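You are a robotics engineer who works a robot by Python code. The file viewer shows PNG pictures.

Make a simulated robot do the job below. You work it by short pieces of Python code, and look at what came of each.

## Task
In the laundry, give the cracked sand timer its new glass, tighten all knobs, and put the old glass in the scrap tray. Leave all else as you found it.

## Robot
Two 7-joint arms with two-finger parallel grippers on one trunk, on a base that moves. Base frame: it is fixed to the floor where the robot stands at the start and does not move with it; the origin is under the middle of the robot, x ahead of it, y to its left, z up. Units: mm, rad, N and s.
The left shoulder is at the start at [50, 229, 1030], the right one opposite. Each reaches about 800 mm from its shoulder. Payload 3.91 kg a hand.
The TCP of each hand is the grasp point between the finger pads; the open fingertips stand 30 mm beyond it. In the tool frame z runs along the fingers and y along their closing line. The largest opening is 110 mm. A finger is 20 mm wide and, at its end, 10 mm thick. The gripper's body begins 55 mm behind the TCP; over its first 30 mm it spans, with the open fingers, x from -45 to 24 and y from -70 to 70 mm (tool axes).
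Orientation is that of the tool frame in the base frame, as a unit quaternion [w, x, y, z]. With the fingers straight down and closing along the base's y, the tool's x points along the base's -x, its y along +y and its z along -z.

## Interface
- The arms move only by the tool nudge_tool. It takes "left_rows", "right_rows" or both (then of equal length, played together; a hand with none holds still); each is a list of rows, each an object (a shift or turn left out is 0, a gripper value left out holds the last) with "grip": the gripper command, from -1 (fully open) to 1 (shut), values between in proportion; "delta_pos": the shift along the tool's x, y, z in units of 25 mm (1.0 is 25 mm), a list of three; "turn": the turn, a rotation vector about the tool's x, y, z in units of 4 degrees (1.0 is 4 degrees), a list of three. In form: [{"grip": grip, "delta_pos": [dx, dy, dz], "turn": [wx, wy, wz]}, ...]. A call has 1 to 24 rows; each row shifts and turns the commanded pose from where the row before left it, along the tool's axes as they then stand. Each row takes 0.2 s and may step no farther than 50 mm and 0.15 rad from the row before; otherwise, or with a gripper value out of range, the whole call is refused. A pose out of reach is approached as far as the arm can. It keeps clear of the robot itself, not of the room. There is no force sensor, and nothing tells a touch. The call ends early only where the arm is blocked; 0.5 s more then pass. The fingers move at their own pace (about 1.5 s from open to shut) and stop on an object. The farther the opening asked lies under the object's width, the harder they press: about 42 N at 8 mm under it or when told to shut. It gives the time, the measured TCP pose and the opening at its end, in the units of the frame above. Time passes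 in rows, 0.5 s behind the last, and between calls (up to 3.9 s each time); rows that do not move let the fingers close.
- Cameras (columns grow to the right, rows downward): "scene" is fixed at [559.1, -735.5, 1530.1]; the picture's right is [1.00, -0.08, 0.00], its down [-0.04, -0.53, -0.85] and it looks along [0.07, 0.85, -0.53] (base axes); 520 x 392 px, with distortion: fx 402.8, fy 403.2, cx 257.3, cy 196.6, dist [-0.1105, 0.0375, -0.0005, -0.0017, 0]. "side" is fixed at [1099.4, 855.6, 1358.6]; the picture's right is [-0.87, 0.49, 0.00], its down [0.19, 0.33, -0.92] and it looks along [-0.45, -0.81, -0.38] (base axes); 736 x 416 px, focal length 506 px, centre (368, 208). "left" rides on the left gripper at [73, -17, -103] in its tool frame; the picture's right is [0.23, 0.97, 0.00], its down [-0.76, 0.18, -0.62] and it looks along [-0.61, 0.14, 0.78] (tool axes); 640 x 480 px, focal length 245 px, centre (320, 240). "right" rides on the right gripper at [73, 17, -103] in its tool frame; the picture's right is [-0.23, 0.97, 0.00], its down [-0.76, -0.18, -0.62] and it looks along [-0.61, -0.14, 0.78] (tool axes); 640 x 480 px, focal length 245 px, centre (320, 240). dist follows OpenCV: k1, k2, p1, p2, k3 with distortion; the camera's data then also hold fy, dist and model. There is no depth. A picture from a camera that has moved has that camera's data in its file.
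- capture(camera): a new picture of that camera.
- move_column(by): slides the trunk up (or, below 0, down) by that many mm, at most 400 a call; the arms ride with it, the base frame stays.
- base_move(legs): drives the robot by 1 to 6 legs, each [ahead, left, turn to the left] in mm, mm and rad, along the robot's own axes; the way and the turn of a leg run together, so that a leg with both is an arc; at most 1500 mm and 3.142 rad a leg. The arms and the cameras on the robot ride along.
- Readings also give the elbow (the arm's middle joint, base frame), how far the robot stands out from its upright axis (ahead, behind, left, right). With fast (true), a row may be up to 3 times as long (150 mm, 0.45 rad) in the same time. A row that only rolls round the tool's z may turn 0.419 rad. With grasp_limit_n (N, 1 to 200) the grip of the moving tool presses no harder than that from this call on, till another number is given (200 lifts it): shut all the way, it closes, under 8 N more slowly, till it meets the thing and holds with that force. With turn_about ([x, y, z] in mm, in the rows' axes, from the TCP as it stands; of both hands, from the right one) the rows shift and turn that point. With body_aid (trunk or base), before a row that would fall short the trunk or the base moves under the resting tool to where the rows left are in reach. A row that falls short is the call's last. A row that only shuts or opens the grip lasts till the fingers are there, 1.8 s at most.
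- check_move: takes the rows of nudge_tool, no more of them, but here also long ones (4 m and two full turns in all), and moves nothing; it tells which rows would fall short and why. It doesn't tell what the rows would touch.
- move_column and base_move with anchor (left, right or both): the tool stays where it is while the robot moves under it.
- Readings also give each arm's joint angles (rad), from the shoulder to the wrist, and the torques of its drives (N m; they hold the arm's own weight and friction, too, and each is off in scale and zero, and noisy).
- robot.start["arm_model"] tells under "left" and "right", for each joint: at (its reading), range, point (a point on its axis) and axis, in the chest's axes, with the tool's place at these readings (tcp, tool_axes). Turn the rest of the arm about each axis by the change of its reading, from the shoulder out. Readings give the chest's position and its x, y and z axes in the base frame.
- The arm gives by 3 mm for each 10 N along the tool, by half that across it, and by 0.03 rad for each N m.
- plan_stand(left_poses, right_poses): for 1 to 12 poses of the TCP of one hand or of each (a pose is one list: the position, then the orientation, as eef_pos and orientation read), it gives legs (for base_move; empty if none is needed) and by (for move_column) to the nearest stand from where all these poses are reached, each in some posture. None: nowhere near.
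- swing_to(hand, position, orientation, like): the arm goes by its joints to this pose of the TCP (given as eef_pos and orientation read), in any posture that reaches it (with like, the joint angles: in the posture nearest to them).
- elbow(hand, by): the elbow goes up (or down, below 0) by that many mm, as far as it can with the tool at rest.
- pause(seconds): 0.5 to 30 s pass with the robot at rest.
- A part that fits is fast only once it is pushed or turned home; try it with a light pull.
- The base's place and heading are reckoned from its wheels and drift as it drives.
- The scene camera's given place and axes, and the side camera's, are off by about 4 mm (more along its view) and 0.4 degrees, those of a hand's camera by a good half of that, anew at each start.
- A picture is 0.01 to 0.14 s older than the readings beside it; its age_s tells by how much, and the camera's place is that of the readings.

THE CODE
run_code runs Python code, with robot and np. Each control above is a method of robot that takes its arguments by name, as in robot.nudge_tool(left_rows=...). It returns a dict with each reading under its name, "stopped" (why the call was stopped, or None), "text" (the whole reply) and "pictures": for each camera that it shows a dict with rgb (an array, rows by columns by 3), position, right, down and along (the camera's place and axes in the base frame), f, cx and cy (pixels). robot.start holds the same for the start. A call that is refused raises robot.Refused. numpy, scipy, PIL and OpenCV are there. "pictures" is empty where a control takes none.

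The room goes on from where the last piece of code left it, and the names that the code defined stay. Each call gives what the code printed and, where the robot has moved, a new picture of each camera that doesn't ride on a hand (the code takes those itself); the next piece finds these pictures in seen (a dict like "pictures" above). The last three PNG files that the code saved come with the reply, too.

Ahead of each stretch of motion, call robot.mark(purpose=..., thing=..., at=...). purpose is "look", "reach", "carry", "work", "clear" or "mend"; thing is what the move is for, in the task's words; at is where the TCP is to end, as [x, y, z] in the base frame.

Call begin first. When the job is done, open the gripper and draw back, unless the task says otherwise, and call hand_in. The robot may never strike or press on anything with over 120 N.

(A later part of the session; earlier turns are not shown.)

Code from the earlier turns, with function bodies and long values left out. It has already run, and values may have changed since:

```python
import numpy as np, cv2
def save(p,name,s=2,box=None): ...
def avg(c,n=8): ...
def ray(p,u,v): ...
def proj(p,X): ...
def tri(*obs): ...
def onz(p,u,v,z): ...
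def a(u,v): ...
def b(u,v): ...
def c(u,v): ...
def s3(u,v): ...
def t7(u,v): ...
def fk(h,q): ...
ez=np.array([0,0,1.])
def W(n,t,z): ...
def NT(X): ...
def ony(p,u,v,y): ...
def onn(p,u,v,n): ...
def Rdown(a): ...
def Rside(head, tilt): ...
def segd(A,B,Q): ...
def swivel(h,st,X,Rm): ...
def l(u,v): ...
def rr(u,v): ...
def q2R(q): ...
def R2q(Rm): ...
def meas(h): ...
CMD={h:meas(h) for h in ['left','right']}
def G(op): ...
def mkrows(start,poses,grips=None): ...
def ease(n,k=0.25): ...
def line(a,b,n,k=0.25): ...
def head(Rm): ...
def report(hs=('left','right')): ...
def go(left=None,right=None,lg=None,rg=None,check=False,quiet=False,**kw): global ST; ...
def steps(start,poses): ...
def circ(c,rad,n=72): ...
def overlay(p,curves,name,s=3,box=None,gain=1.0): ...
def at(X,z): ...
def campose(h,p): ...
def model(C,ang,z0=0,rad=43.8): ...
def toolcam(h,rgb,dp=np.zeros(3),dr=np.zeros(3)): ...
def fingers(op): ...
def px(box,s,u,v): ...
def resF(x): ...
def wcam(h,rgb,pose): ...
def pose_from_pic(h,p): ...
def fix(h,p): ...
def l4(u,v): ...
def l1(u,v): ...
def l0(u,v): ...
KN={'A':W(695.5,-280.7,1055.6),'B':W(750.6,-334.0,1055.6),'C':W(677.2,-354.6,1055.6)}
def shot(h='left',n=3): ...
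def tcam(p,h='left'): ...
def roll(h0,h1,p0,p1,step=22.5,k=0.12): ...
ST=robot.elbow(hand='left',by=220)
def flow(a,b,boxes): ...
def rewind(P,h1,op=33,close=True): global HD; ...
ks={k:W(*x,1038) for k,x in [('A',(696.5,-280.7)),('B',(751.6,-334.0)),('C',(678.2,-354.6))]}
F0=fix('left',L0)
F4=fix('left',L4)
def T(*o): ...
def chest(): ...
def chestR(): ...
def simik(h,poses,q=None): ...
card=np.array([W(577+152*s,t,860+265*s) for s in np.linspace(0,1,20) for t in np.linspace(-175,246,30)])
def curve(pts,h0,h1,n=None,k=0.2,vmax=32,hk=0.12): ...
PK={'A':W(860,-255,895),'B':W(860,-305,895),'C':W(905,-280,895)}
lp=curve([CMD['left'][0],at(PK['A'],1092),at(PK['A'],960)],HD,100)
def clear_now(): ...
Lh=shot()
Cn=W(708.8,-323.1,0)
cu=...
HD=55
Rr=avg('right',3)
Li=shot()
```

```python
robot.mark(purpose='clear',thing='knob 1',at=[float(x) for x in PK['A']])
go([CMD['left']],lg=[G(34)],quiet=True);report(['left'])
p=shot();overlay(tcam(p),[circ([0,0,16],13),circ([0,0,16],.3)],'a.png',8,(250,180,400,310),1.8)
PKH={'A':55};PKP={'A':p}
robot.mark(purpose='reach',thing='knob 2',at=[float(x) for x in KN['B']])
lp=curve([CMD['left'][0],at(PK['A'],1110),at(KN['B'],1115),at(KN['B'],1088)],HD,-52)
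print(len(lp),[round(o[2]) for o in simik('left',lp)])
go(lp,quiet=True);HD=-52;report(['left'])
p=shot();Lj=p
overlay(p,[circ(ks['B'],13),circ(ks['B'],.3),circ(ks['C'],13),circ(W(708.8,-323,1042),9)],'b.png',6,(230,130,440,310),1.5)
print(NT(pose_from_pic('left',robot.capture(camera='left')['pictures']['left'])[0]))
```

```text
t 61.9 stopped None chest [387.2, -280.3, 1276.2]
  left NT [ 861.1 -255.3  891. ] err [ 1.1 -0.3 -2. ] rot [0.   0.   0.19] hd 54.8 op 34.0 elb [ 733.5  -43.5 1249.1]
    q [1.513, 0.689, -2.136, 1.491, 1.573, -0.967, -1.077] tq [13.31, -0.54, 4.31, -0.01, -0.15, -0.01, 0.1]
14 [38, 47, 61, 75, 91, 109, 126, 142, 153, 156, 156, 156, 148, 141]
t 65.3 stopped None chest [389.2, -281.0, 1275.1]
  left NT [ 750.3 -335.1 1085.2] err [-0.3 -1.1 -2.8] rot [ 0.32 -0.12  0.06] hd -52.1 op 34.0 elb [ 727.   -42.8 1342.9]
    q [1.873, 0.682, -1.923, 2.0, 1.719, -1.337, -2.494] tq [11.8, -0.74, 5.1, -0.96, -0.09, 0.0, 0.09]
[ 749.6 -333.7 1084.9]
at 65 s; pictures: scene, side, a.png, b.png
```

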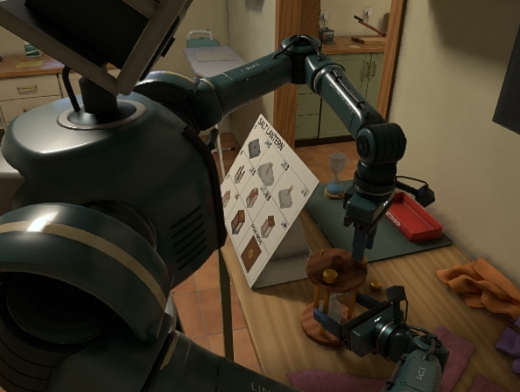

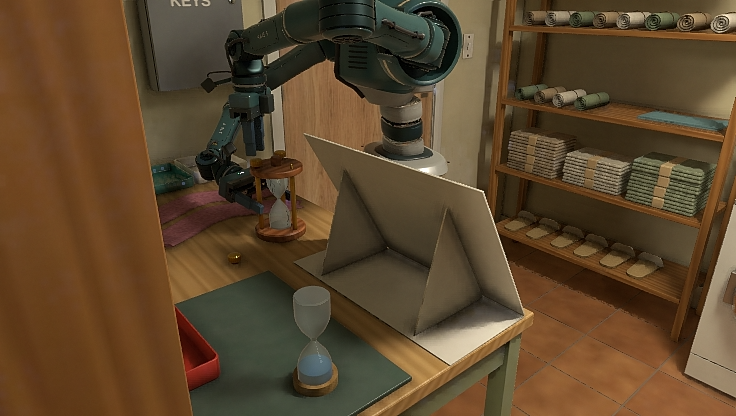

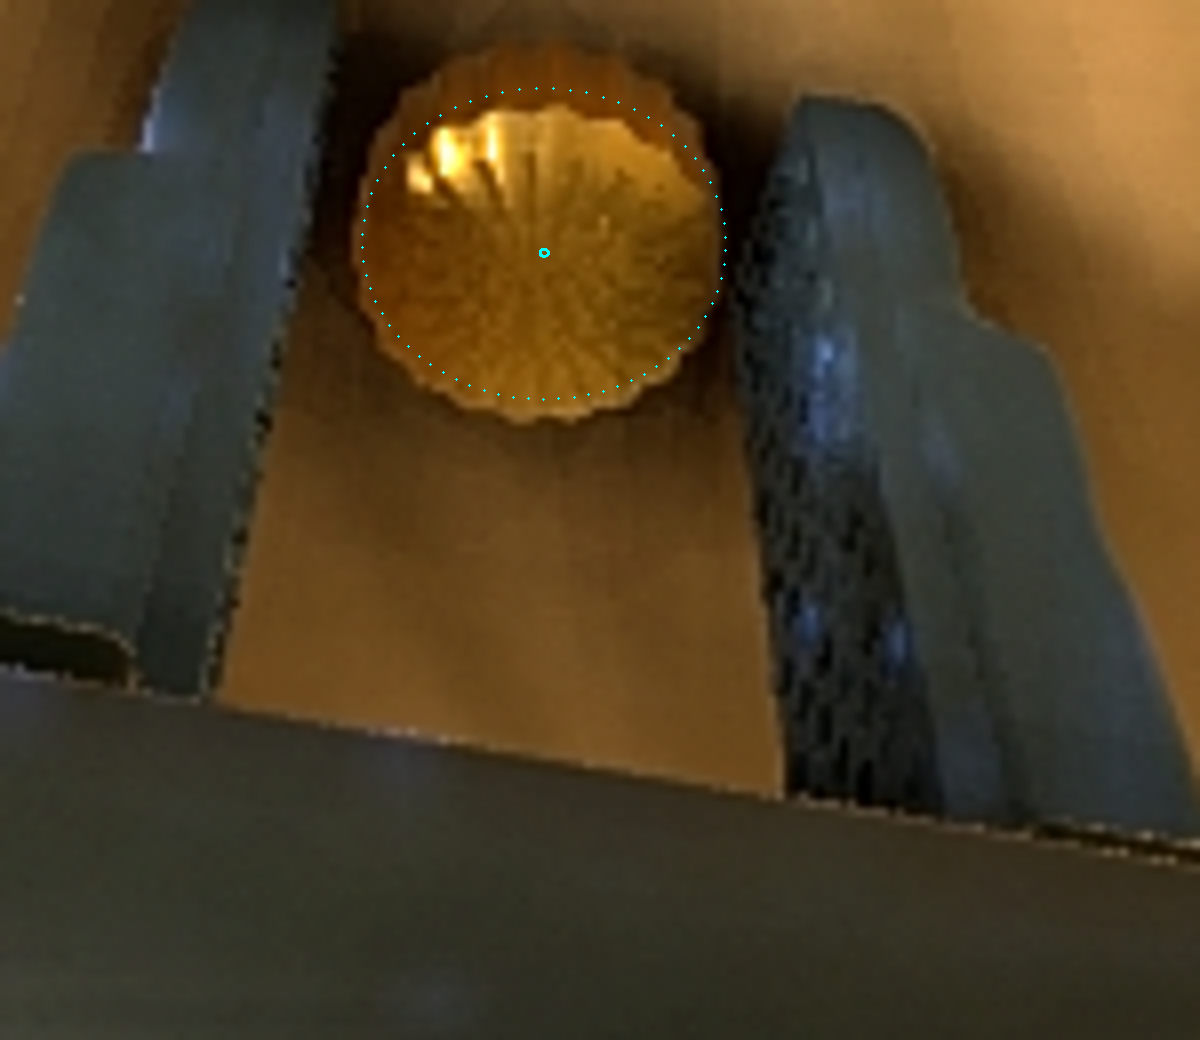

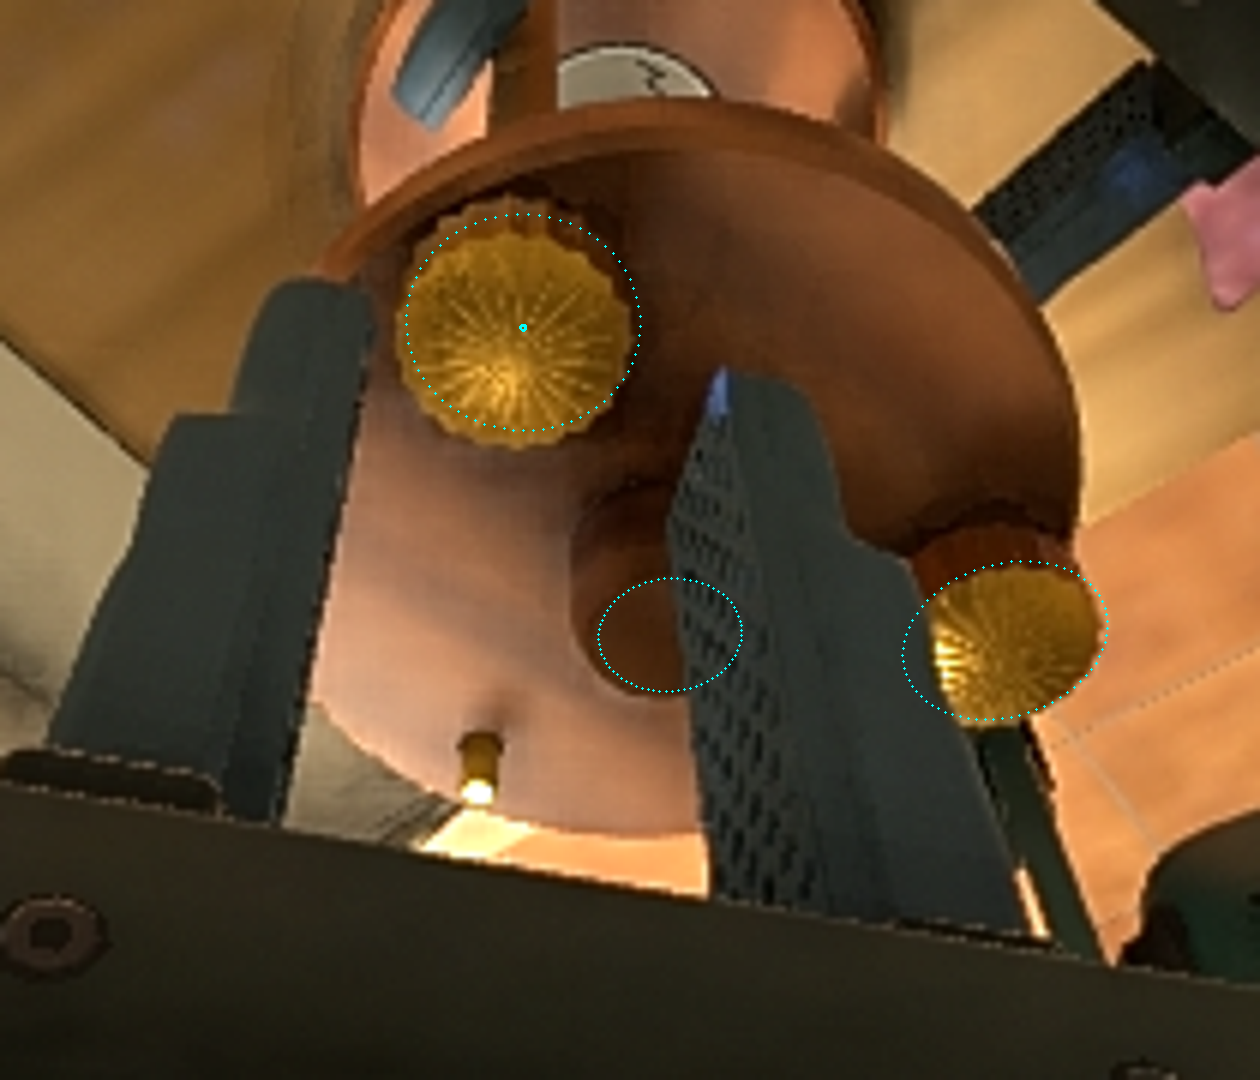

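```python
from scipy.ndimage import map_coordinates,gaussian_filter
from scipy.optimize import minimize
def fitcirc(p,c0,rad,span=4,step=0.25,ang=None,dr=0.5):
    im=gaussian_filter(np.log(p['rgb'].astype(float)+8),(0.6,0.6,0))
    a=np.linspace(0,2*np.pi,90,endpoint=False) if ang is None else ang
    U=np.stack([np.cos(a),np.sin(a),0*a],1)
    def sc(c):
        i=proj(p,c+U*(rad-dr))-.5;o=proj(p,c+U*(rad+dr))-.5
        d=np.stack([map_coordinates(im[...,k],[i[:,1],i[:,0]],order=1)-map_coordinates(im[...,k],[o[:,1],o[:,0]],order=1) for k in range(3)],1)
        return np.sqrt(np.linalg.norm(d,axis=1)).mean()
    g=np.arange(-span,span+.01,0.5);best=max(((sc(c0+np.array([x,y,0])),x,y) for x in g for y in g))
    r=minimize(lambda v:-sc(c0+np.array([v[0],v[1],0])),best[1:],method='Nelder-Mead',options=dict(xatol=.02,initial_simplex=np.array(best[1:])+np.array([[0,0],[.3,0],[0,.3]])))
    return c0+np.array([r.x[0],r.x[1],0]),-r.fun
def look():
    raw=avg('left',3);p=fix('left',raw);p['pose']=pose_from_pic('left',raw);return p
def aim(p,X,dz):
    # command that puts the TCP dz above X
    return CMD['left'][0]+(X+ez*dz-p['pose'][0])
p=look()
kB,s=fitcirc(p,ks['B'],12.7);print(NT(kB),s,NT(aim(p,kB,16)))
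kA,s=fitcirc(F4,ks['A'],12.7);print('check A',NT(kA),s)
overlay(p,[circ(kB,12.7),circ(kB,.3)],'b.png',10,(280,150,360,220),1.5)
```

```text
[ 750.2 -332.2 1038. ] 0.7281145255605334 [ 751.2 -332.5 1057.1]
check A [ 696.3 -280.5 1038. ] 0.8256066170448523
at 65 s; pictures: b.png
```

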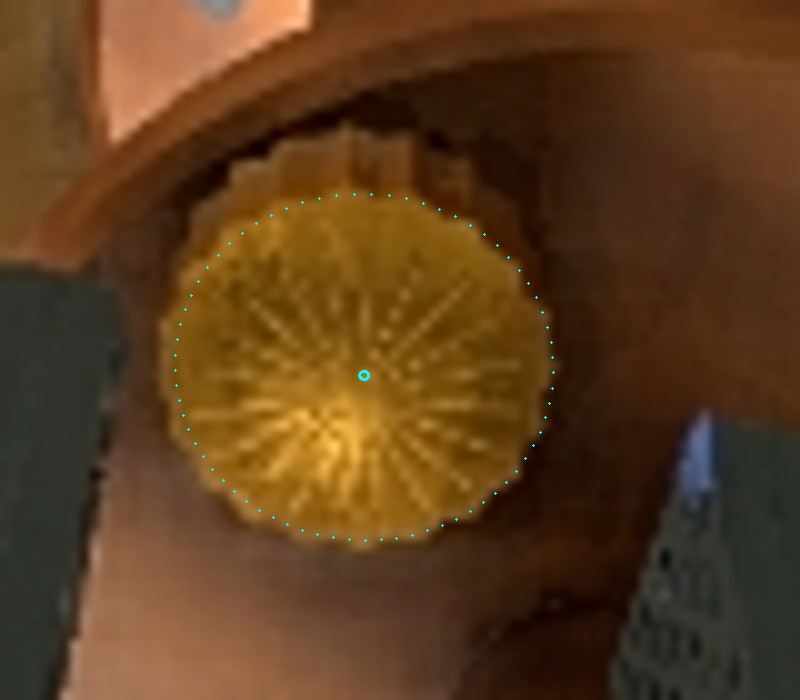

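```python
kB,s=fitcirc(p,ks['B'],13.0);KN['B']=aim(p,kB,16);print(NT(KN['B']))
def unscrew(k,lo,hi,last=165):
    global HD
    P=KN[k];z=0
    robot.mark(purpose='work',thing='knob %d (unscrew)'%('ABC'.index(k)+1),at=[float(x) for x in P])
    for i in range(3):
        dz=(hi-HD)/360*1.5
        go(roll(HD,hi,P+ez*z,P+ez*(z+dz)),quiet=True);HD=hi;z+=dz;report(['left'])
        if ST['stopped']: return
        rewind(P+ez*z,lo)
        if ST['stopped']: return
    go(roll(HD,lo+last,P+ez*z,P+ez*(z+4)),quiet=True);HD=lo+last;report(['left'])
go(line(CMD['left'],(KN['B'],Rdown(-68)),5),quiet=True);HD=-68;report(['left'])
p=look();c_,s=fitcirc(tcam(p),np.array([0,0,16.]),13.0,span=3);print('knob in tool',c_.round(2),s)
overlay(tcam(p),[circ(c_,13),circ([0,0,16],.3)],'a.png',8,(250,180,400,310),1.5)
if np.hypot(*c_[:2])<1.3:
    go([CMD['left']],lg=[G(12)],quiet=True)
    unscrew('B',-68,250)
    p=look();overlay(tcam(p),[circ([0,0,16],13)],'b.png',4,(180,30,480,310),1.5)
    save(avg('side',4),'c.png',8,(225,100,325,250))
```

```text
[ 751.5 -332.1 1057.1]
t 66.7 stopped None chest [389.2, -281.0, 1275.1]
  left NT [ 752.4 -331.9 1054.7] err [ 0.9  0.2 -2.4] rot [ 0.3  -0.16  0.17] hd -68.2 op 34.0 elb [ 729.   -43.2 1325.6]
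    q [1.801, 0.688, -1.941, 1.998, 1.641, -1.302, -2.765] tq [12.05, -1.38, 5.3, -0.73, 0.01, -0.05, 0.1]
knob in tool [ 1.54  0.36 16.  ] 0.8837890384455793
at 67 s; pictures: scene, side, a.png
```

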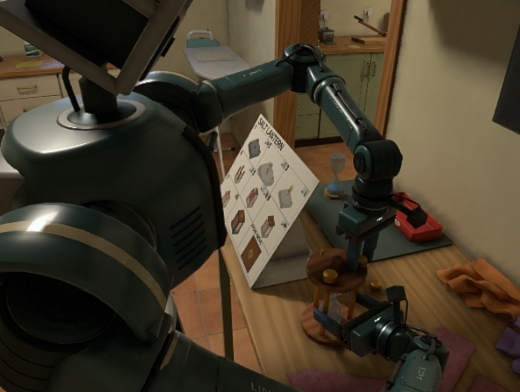

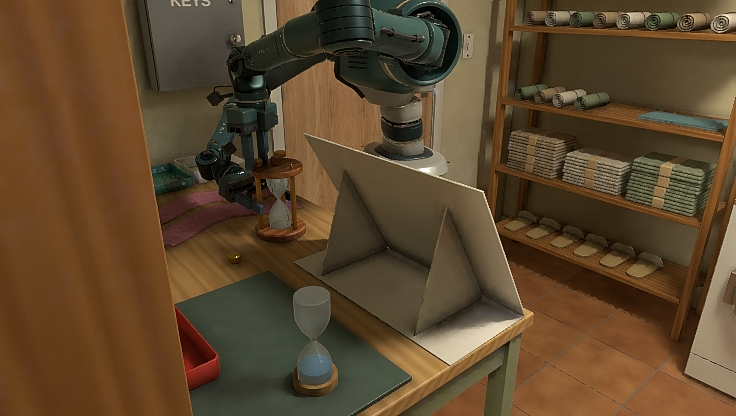

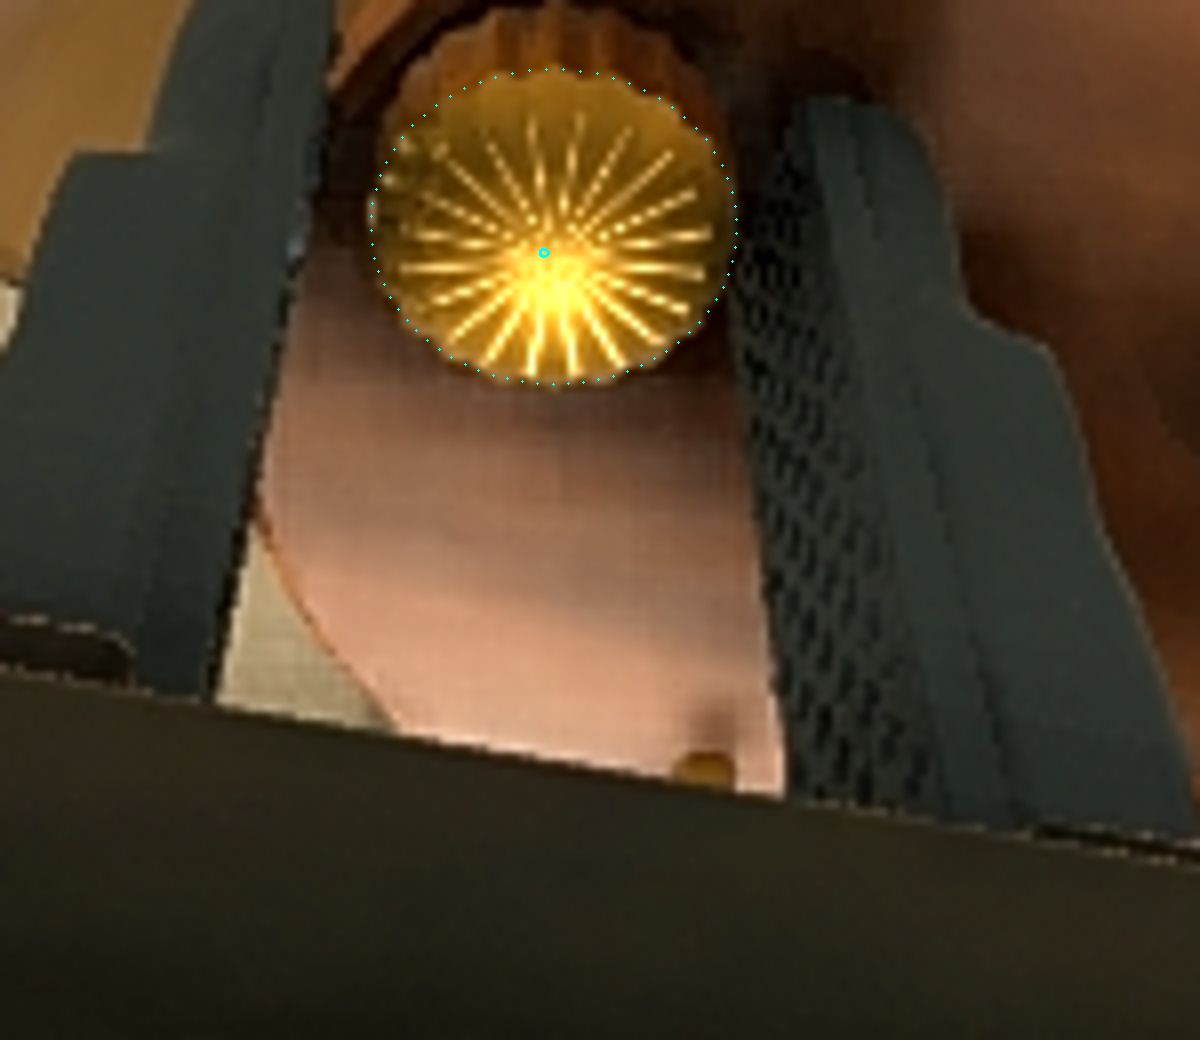

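```python
KN['B']=KN['B']+Rdown(HD)@np.array([1.1,0.35,0.4]);print(NT(KN['B']))
go([(KN['B'],Rdown(HD))]*2,lg=[None,G(12)],quiet=True)
p=look();c_,s=fitcirc(tcam(p),np.array([0,0,16.]),13.0,span=3);print('knob in tool',c_.round(2),s)
unscrew('B',-68,250)
p=look();overlay(tcam(p),[circ([0,0,16],13)],'b.png',4,(180,30,480,310),1.5)
save(avg('side',4),'c.png',8,(225,100,325,250))
```

```text
[ 751.5 -333.2 1056.7]
knob in tool [ 0.38  0.08 16.  ] 0.8134461674919913
t 71.0 stopped None chest [389.3, -281.1, 1274.6]
  left NT [ 752.5 -333.1 1056.2] err [ 1.   0.1 -1.8] rot [0.09 0.07 0.12] hd -110.1 op 24.8 elb [ 721.9  -62.7 1374.5]
    q [2.002, 0.604, -2.18, 2.0, 1.768, -1.115, 2.759] tq [11.31, -1.13, 4.02, 0.17, 0.31, 0.13, 0.09]
t 75.7 stopped None chest [388.7, -280.7, 1275.0]
  left NT [ 752.7 -333.7 1056.2] err [ 1.2 -0.4 -1.8] rot [-0.16 -0.05  0.33] hd -68.3 op 24.3 elb [ 727.3  -44.7 1325. ]
    q [1.803, 0.684, -1.941, 1.993, 1.651, -1.297, -2.773] tq [11.45, -1.68, 5.18, -0.21, 0.13, 0.14, 0.13]
t 79.3 stopped None chest [387.8, -280.2, 1273.2]
  left NT [ 752.8 -333.5 1056.6] err [ 1.2 -0.2 -2.8] rot [-0.07  0.09 -0.04] hd -110.0 op 24.3 elb [ 720.1  -65.4 1376.6]
    q [2.016, 0.597, -2.192, 1.997, 1.784, -1.107, 2.754] tq [12.37, -1.47, 5.3, -1.78, 0.02, -0.22, 0.08]
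t 83.8 stopped None chest [388.6, -280.0, 1273.5]
  left NT [ 752.8 -333.6 1057. ] err [ 1.3 -0.3 -2.4] rot [-0.01 -0.26  0.07] hd -68.1 op 24.6 elb [ 732.6  -45.  1321.7]
    q [1.803, 0.684, -1.934, 1.993, 1.653, -1.306, -2.766] tq [12.08, -1.36, 4.94, -0.07, 0.05, 0.1, 0.12]
t 87.9 stopped None chest [388.7, -280.0, 1273.6]
  left NT [ 752.3 -334.3 1057.8] err [ 0.8 -1.  -2.9] rot [-0.16  0.01 -0.04] hd -110.0 op 24.4 elb [ 722.3  -64.7 1374. ]
    q [2.002, 0.604, -2.173, 1.995, 1.775, -1.126, 2.756] tq [14.38, -0.61, 6.08, -1.43, -0.15, -0.12, 0.02]
t 93.2 stopped None chest [388.9, -280.8, 1273.3]
  left NT [ 753.  -334.3 1060.4] err [ 1.5 -1.1 -0.3] rot [0.   0.   0.27] hd -68.3 op 24.4 elb [ 730.6  -45.4 1324. ]
    q [1.806, 0.691, -1.923, 1.997, 1.656, -1.314, -2.772] tq [10.68, -1.63, 4.52, -0.84, -0.35, 0.14, 0.07]
t 95.6 stopped None chest [389.0, -280.9, 1273.4]
  left NT [ 752.3 -333.7 1063.3] err [ 0.8 -0.4 -1.4] rot [ 0.07  0.09 -0.19] hd 97.2 op 24.4 elb [ 723.9  -50.3 1348.8]
    q [1.906, 0.658, -2.033, 1.997, 1.717, -1.237, 0.103] tq [11.86, -1.62, 4.78, -0.63, -0.16, 0.05, 0.07]
at 96 s; pictures: scene, side, b.png, c.png
```

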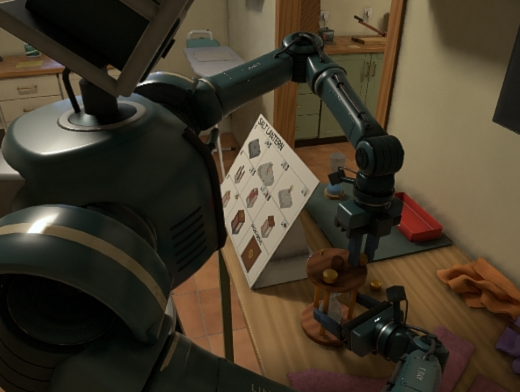

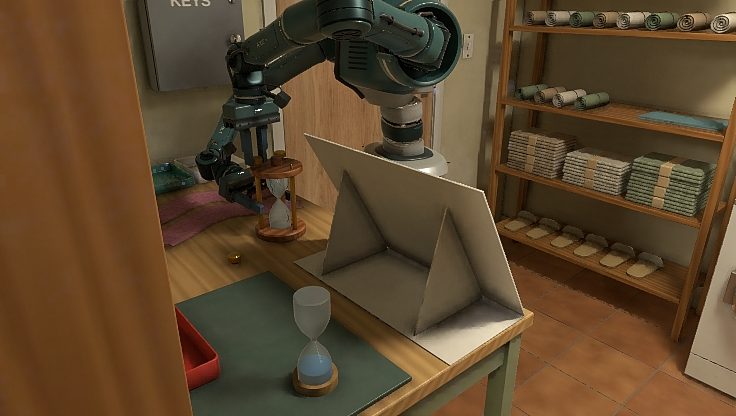

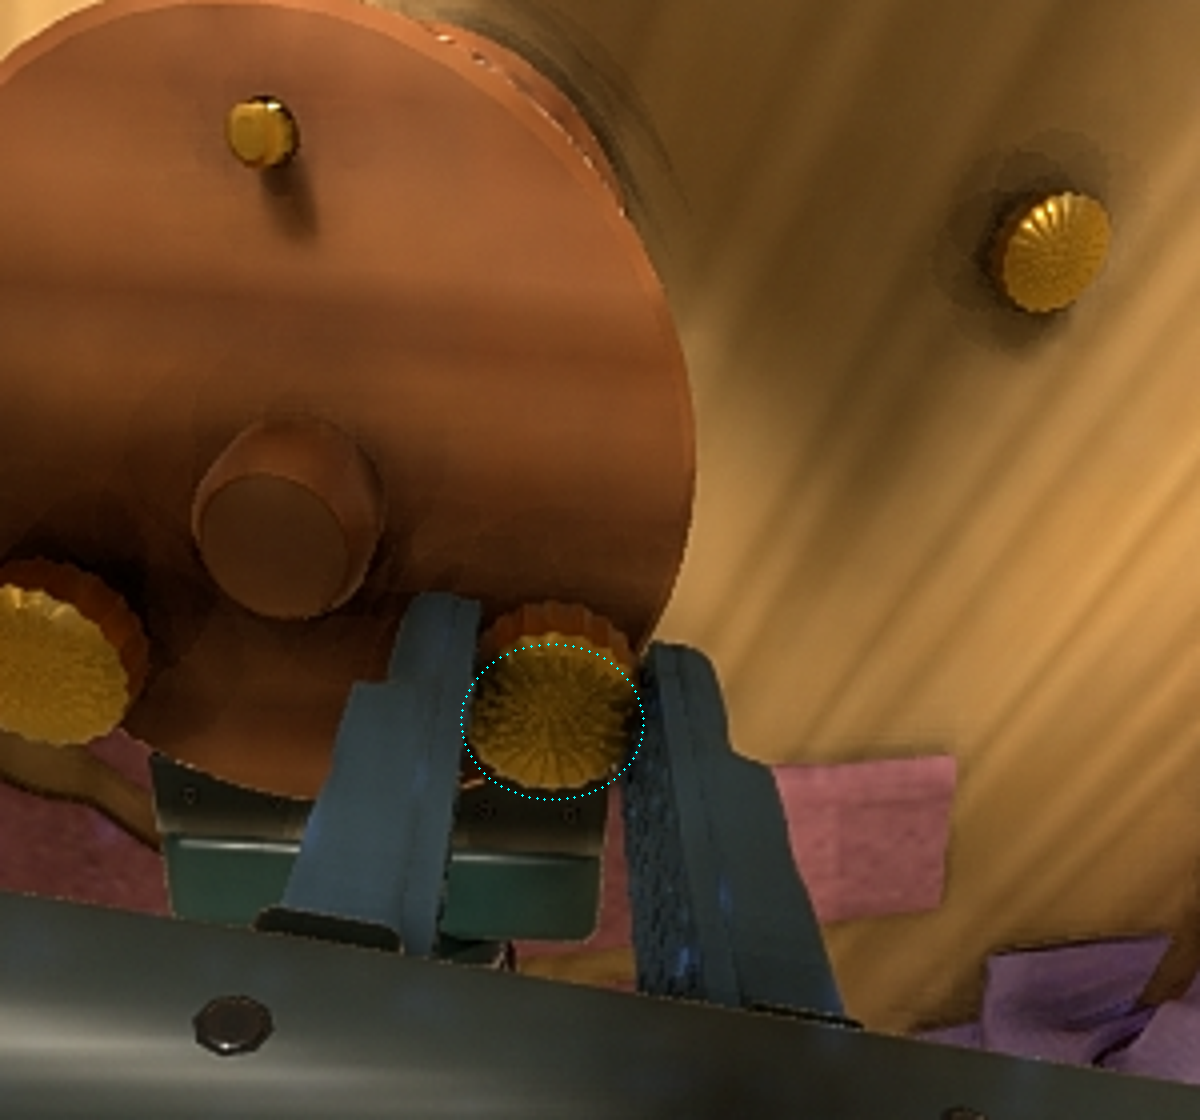

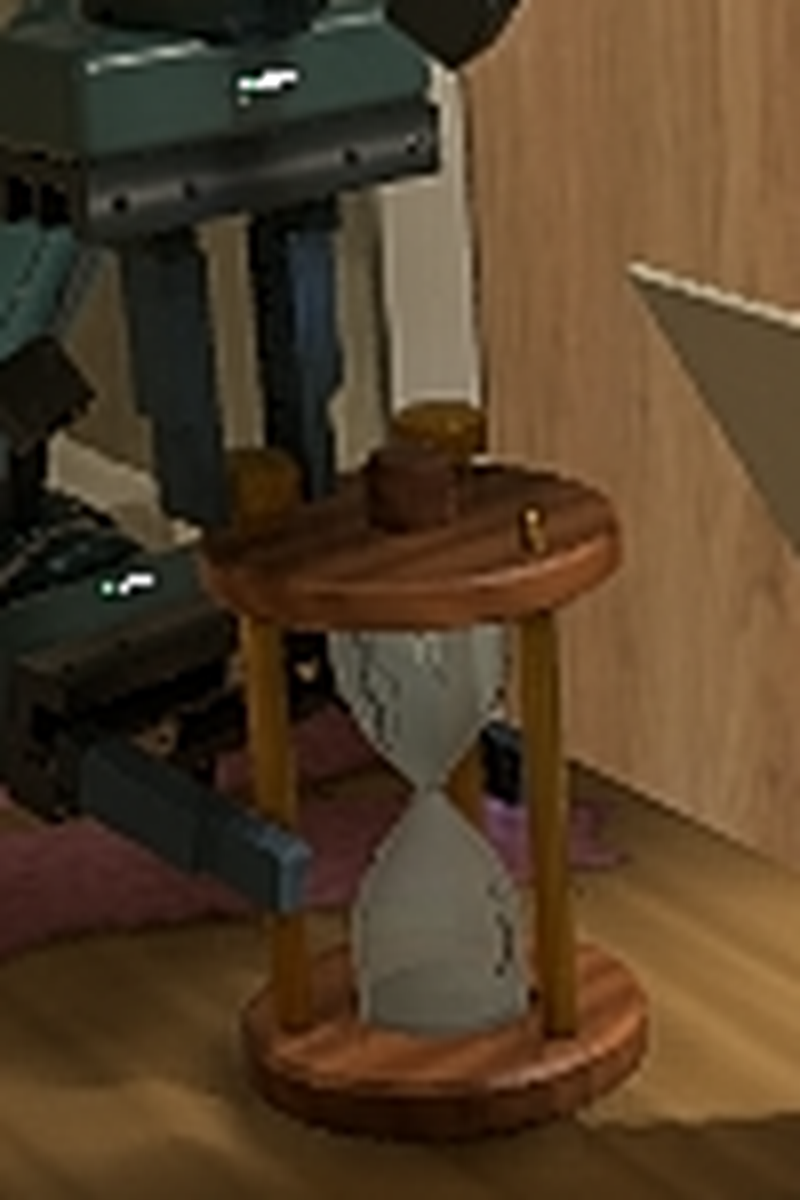

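```python
robot.mark(purpose='carry',thing='knob 2',at=[float(x) for x in PK['B']])
go(line(CMD['left'],(KN['B']+ez*15,Rdown(HD)),2),quiet=True);report(['left'])
p=look();c_,s=fitcirc(tcam(p),np.array([0,0,16.]),13.0,span=3);print('knob in tool',c_.round(2),s)
free=meas('left')[0][2]-CMD['left'][0][2]>-3.8
print(free)
if free:
    PK['B']=W(862,-305,894)
    lp=curve([CMD['left'][0],at(KN['B'],1110),at(PK['B'],1110),at(PK['B'],915)],HD,55)
    lp+=[(at(PK['B'],905),Rdown(55)),(at(PK['B'],898),Rdown(55)),(PK['B'],Rdown(55))]
    cl=[round(o[2]) for o in simik('left',lp)];print(len(lp),cl,[NT(x[0]) for x in lp[:8]])
```

```text
t 96.3 stopped None chest [389.0, -280.9, 1273.4]
  left NT [ 753.6 -334.6 1070.9] err [ 2.  -1.4 -0.8] rot [ 0.09 -0.07 -0.03] hd 97.0 op 24.4 elb [ 723.4  -49.  1353.7]
    q [1.918, 0.663, -2.023, 1.998, 1.733, -1.253, 0.094] tq [12.19, -1.0, 5.1, -1.22, 0.01, -0.08, 0.0]
knob in tool [ 1.65 -0.1  16.  ] 0.8090561558927419
True
15 [142, 156, 160, 160, 152, 136, 118, 99, 82, 65, 53, 47, 43, 39, 37] [array([ 751.5, -333.2, 1082.4]), array([ 760. , -331.1, 1102.7]), array([ 788. , -323.9, 1109.3]), array([ 817. , -316.5, 1109.2]), array([ 841.8, -310.2, 1094.8]), array([ 854.8, -306.8, 1068.3]), array([ 859.7, -305.6, 1038.8]), array([ 861.5, -305.1, 1008.9])]
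at 96 s; pictures: scene, side
```

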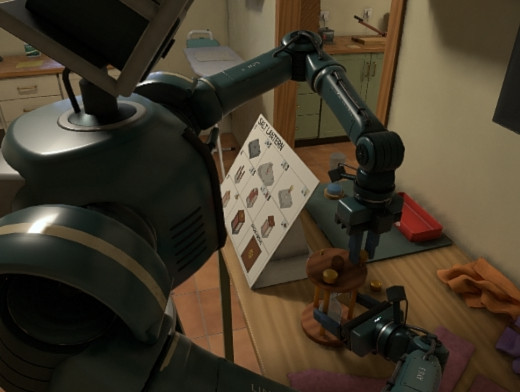

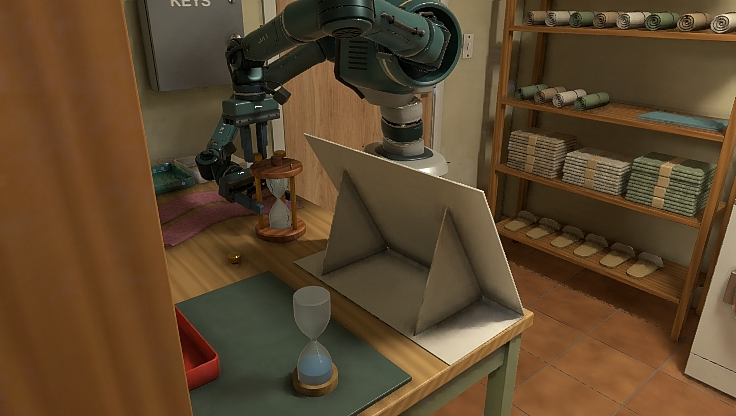

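```python
def park(k,h1=20):
    global HD
    lp=curve([CMD['left'][0],at(KN[k],1110),at(PK[k],1110),at(PK[k],PK[k][2]+21)],HD,h1)
    lp+=[(PK[k]+ez*d,Rdown(h1)) for d in (11,4,0)]
    cl=[round(o[2]) for o in simik('left',lp)];print(len(lp),min(cl))
    assert min(cl)>20
    go(lp,quiet=True);HD=h1;report(['left']);print('clear',clear_now())
PK['B']=W(865,-305,893.5)
park('B')
Rr=avg('right',3);save(Rr,'a.png',5,(440,120,640,300))
```

```text
15 37
t 99.7 stopped None chest [386.0, -280.4, 1270.1]
  left NT [ 865.3 -305.2  894.8] err [ 0.3 -0.2  1.3] rot [ 0.03 -0.11 -0.01] hd 20.0 op 24.4 elb [ 743.5  -81.9 1237.1]
    q [1.489, 0.571, -2.065, 1.41, 1.588, -1.028, -1.644] tq [12.48, -1.02, 4.0, -0.87, -0.15, 0.34, 0.0]
clear 35
at 100 s; pictures: scene, side, a.png
```

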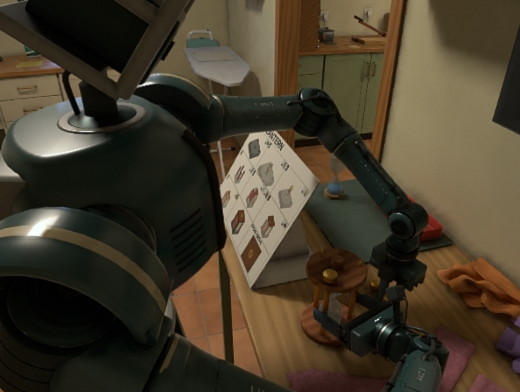

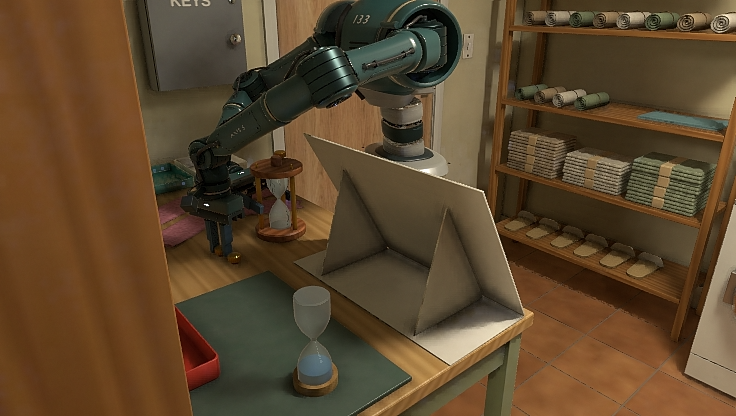

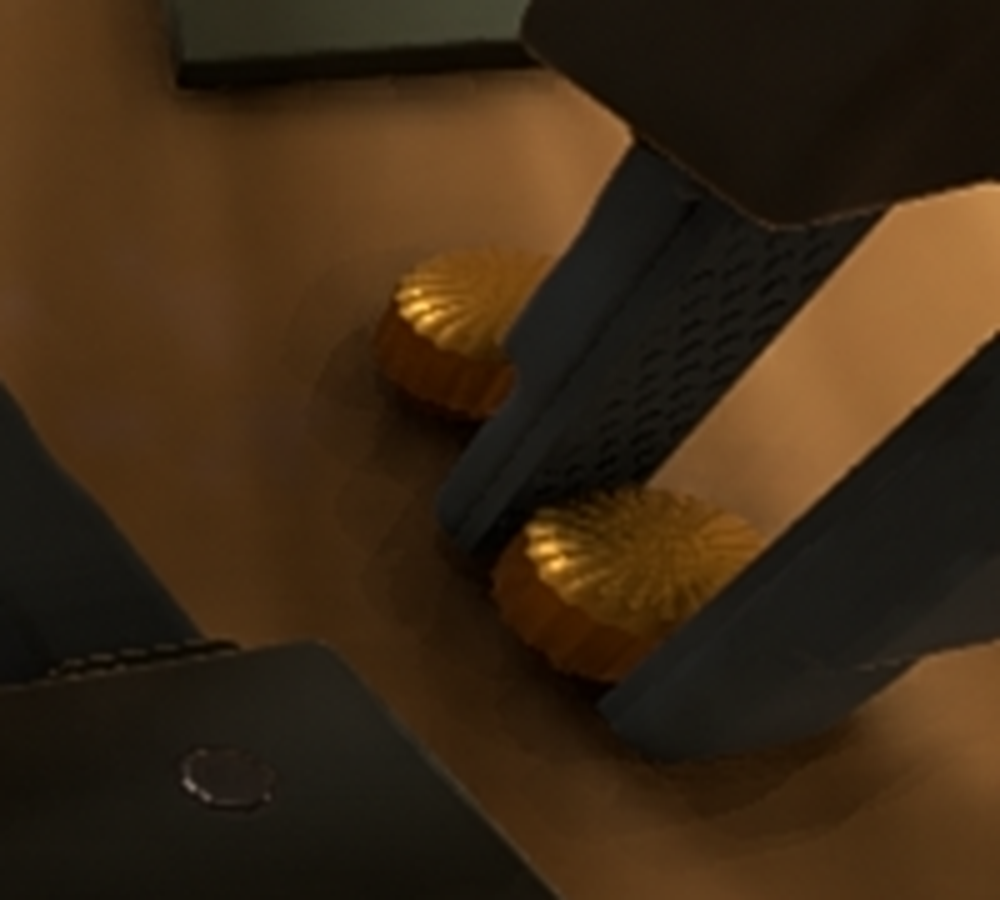

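```python
robot.mark(purpose='clear',thing='knob 2',at=[float(x) for x in PK['B']])
go([CMD['left']],lg=[G(34)],quiet=True);report(['left'])
PKH['B']=HD;p=look();PKP['B']=p
c_,s=fitcirc(tcam(p),np.array([0,0,16.]),13.0,span=3);print('knob in tool',c_.round(2),s)
robot.mark(purpose='reach',thing='knob 3',at=[float(x) for x in KN['C']])
KN['C']=W(677.5,-353.8,1056.5)
lp=curve([CMD['left'][0],at(PK['B'],1115),at(KN['C'],1115),at(KN['C'],1082)],HD,-72)
sm=simik('left',lp);print(len(lp),min(round(o[2]) for o in sm),sm[-1][0].round(2))
go(lp,quiet=True);HD=-72;report(['left'])
p=look()
kC,s=fitcirc(p,ks['C'],13);print(NT(kC),s,NT(aim(p,kC,16)),NT(p['pose'][0]))
overlay(p,[circ(kC,13),circ(kC,.3)],'b.png',6,(230,130,440,310),1.5)
```

```text
t 100.3 stopped None chest [386.4, -280.2, 1269.9]
  left NT [ 866.3 -305.9  892.8] err [ 1.3 -0.9 -0.7] rot [ 0.03 -0.11 -0.01] hd 20.0 op 34.4 elb [ 742.1  -79.9 1238.5]
    q [1.485, 0.569, -2.066, 1.407, 1.588, -1.026, -1.644] tq [14.06, -0.12, 4.58, -0.05, -0.12, 0.03, 0.09]
knob in tool [ 0.06 -0.37 16.  ] 0.7597044895231025
15 40 [ 1.86  0.61 -1.87  2.18  1.7  -1.33 -2.58]
t 103.8 stopped None chest [387.7, -280.8, 1274.8]
  left NT [ 677.9 -354.9 1080. ] err [ 0.4 -1.1 -2. ] rot [ 0.14 -0.21  0.03] hd -72.0 op 34.4 elb [ 731.3  -67.8 1340.8]
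    q [1.843, 0.604, -1.871, 2.189, 1.676, -1.33, -2.564] tq [11.31, -1.06, 4.82, -0.93, -0.01, -0.09, 0.0]
[ 679.5 -354.5 1038. ] 0.933197155119101 [ 680.  -355.  1057.7] [ 677.  -353.3 1078.3]
at 104 s; pictures: scene, side, b.png
```

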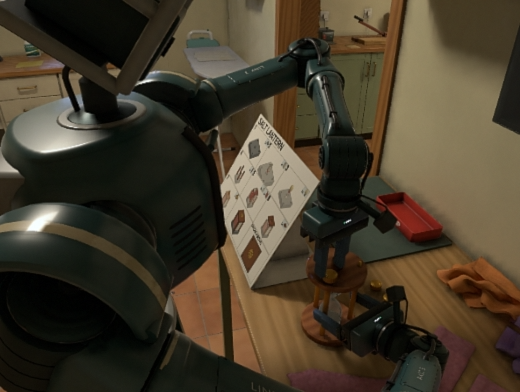

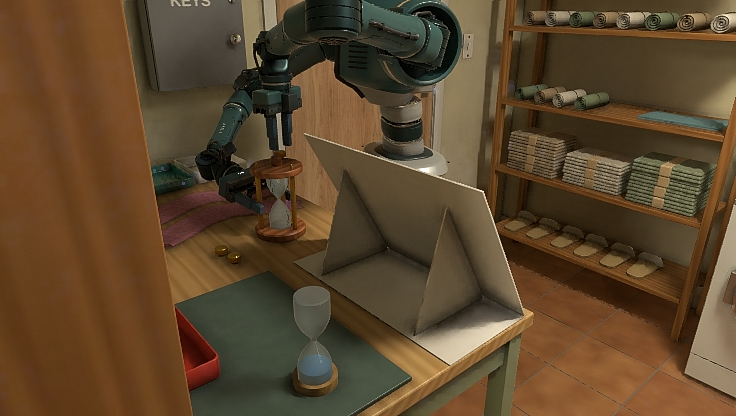

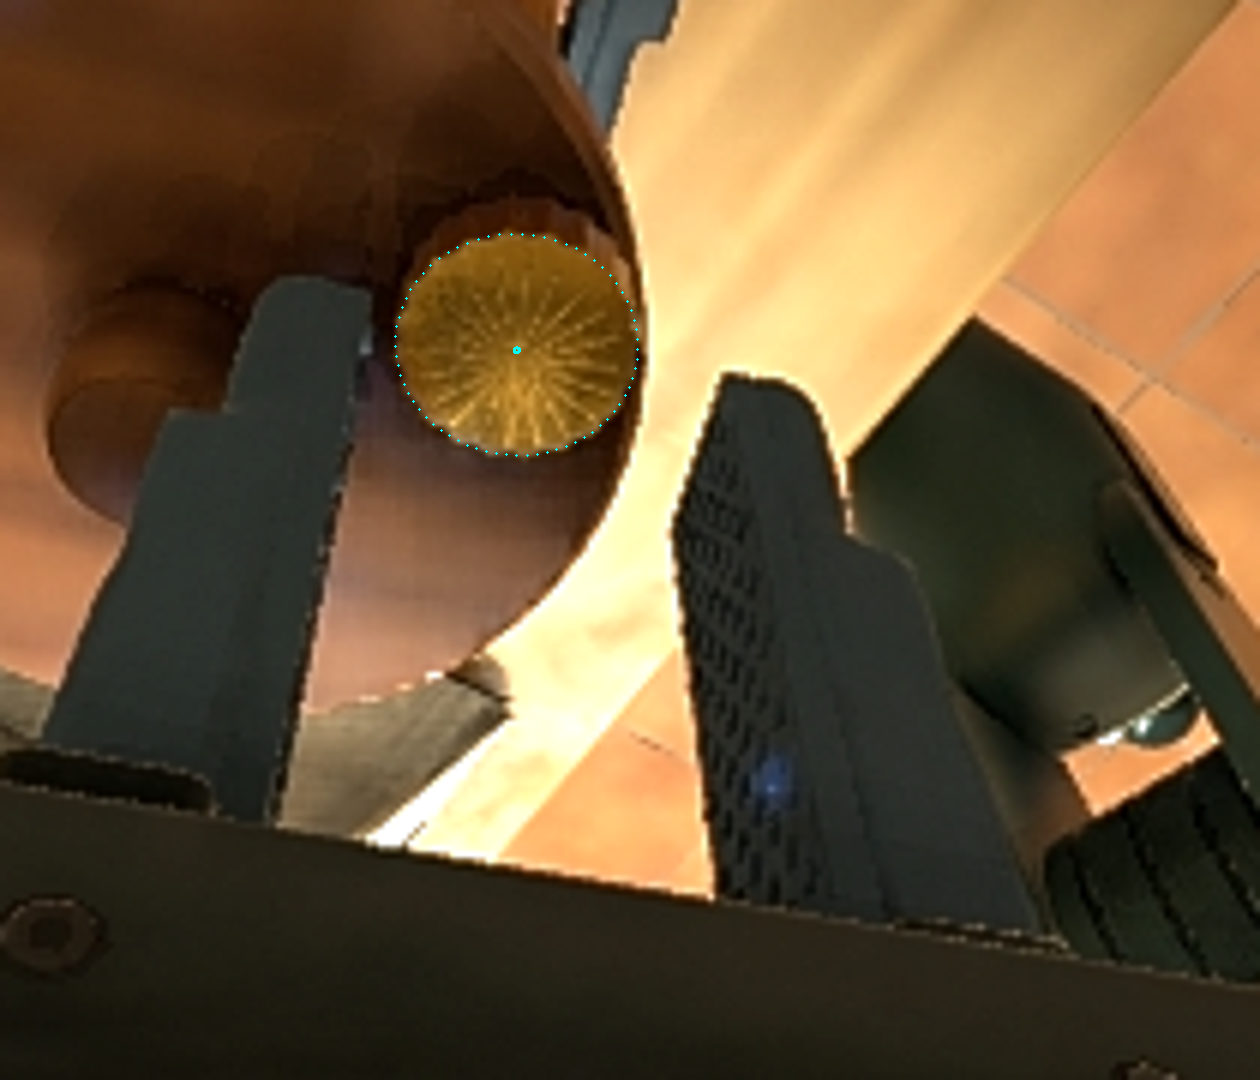

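```python
KN['C']=W(679.2,-354.6,1056.6)
go(line(CMD['left'],(KN['C'],Rdown(-84)),4),quiet=True);HD=-84;report(['left'])
p=look();c_,s=fitcirc(tcam(p),np.array([0,0,16.]),13.0,span=3);print('knob in tool',c_.round(2),s,NT(p['pose'][0]))
overlay(tcam(p),[circ(c_,13),circ([0,0,16],.3)],'a.png',8,(250,180,400,310),1.5)
assert np.hypot(*c_[:2])<2.5 and s>0.7
KN['C']=KN['C']+Rdown(HD)@np.array([c_[0]*.7,c_[1]*.7,0]);print(NT(KN['C']))
go([(KN['C'],Rdown(HD))]*2,lg=[None,G(12)],quiet=True)
unscrew('C',-84,234)
p=look();overlay(tcam(p),[circ([0,0,16],13)],'b.png',4,(180,30,480,310),1.5)
robot.mark(purpose='carry',thing='knob 3',at=[float(x) for x in PK['C']])
go(line(CMD['left'],(KN['C']+ez*13,Rdown(HD)),2),quiet=True);report(['left'])
p=look();c_,s=fitcirc(tcam(p),np.array([0,0,16.]),13.0,span=3);print('knob in tool',c_.round(2),s)
save(avg('side',4),'c.png',8,(225,100,325,250))
```

```text
t 105.0 stopped None chest [387.7, -280.8, 1274.8]
  left NT [ 679.2 -355.3 1055.7] err [ 0.  -0.7 -0.9] rot [-0.04 -0.25  0.05] hd -84.0 op 34.4 elb [ 740.3  -70.1 1324.6]
    q [1.784, 0.593, -1.901, 2.175, 1.602, -1.302, -2.765] tq [10.76, -0.92, 4.6, -0.54, -0.14, 0.06, 0.01]
knob in tool [ 0.05  0.03 16.  ] 0.9425123373261932 [ 677.5 -353.4 1055.4]
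[ 679.2 -354.6 1056.6]
t 109.4 stopped None chest [387.8, -280.8, 1274.7]
  left NT [ 678.9 -355.5 1056.9] err [-0.3 -0.9 -1. ] rot [-0.16  0.03 -0.3 ] hd -125.7 op 24.6 elb [ 731.7  -79.2 1354.7]
    q [1.902, 0.559, -2.021, 2.176, 1.66, -1.194, 2.78] tq [12.36, -0.51, 5.2, -1.16, -0.04, -0.09, 0.11]
t 113.9 stopped None chest [388.5, -280.8, 1276.2]
  left NT [ 678.6 -355.8 1056.9] err [-0.6 -1.1 -1. ] rot [-0.09  0.07  0.21] hd -84.2 op 24.8 elb [ 738.4  -69.9 1322.5]
    q [1.775, 0.599, -1.892, 2.176, 1.599, -1.307, -2.772] tq [11.29, -0.22, 4.66, -0.47, -0.35, -0.04, 0.12]
t 117.5 stopped None chest [387.9, -280.2, 1274.8]
  left NT [ 679.4 -355.3 1057.3] err [ 0.2 -0.7 -2. ] rot [-0.32  0.07  0.11] hd -126.1 op 24.8 elb [ 734.6  -81.1 1353. ]
    q [1.904, 0.559, -2.018, 2.176, 1.663, -1.197, 2.773] tq [11.75, -0.13, 4.62, -1.23, -0.15, -0.08, 0.1]
t 122.0 stopped None chest [387.1, -280.6, 1270.9]
  left NT [ 679.6 -356.2 1059.2] err [ 0.4 -1.5 -0. ] rot [ 0.09 -0.07 -0.05] hd -84.0 op 24.8 elb [ 736.3  -70.1 1325.3]
    q [1.805, 0.597, -1.895, 2.178, 1.625, -1.309, -2.77] tq [11.11, -0.51, 4.72, -0.81, -0.52, -0.08, 0.06]
t 125.6 stopped None chest [388.8, -280.2, 1275.7]
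  left NT [ 679.8 -355.6 1059.2] err [ 0.6 -1.  -1.4] rot [-0.1  -0.06  0.11] hd -126.1 op 24.7 elb [ 736.2  -77.5 1353.9]
    q [1.897, 0.564, -2.007, 2.178, 1.66, -1.206, 2.775] tq [11.82, -0.89, 5.3, -1.2, -0.21, -0.03, 0.1]
t 130.1 stopped None chest [387.5, -280.3, 1272.5]
  left NT [ 679.1 -355.1 1060.3] err [-0.1 -0.4 -0.3] rot [ 0.02 -0.16  0.21] hd -84.2 op 24.7 elb [ 739.6  -67.4 1329.2]
    q [1.792, 0.6, -1.883, 2.18, 1.616, -1.318, -2.772] tq [11.24, -0.83, 4.7, -1.15, -0.33, -0.21, 0.06]
t 132.4 stopped None chest [387.6, -280.2, 1272.8]
  left NT [ 680.2 -356.1 1063.1] err [ 1.  -1.5 -1.5] rot [-0.08 -0.08 -0.39] hd 81.4 op 24.7 elb [ 733.5  -75.5 1342.1]
    q [1.859, 0.585, -1.939, 2.18, 1.656, -1.267, 0.112] tq [11.67, -0.98, 4.65, -0.5, -0.3, -0.27, 0.07]
t 133.0 stopped None chest [387.6, -280.1, 1272.8]
  left NT [ 680.  -355.1 1068.5] err [ 0.8 -0.5 -1.1] rot [-0.16 -0.   -0.23] hd 81.2 op 24.7 elb [ 732.9  -73.6 1347.2]
    q [1.868, 0.588, -1.93, 2.182, 1.667, -1.278, 0.106] tq [11.55, -0.88, 4.78, -0.71, 0.03, -0.12, -0.01]
knob in tool [ 1.57 -0.06 16.  ] 0.8181255640207491
at 133 s; pictures: scene, side, a.png, b.png, c.png
```

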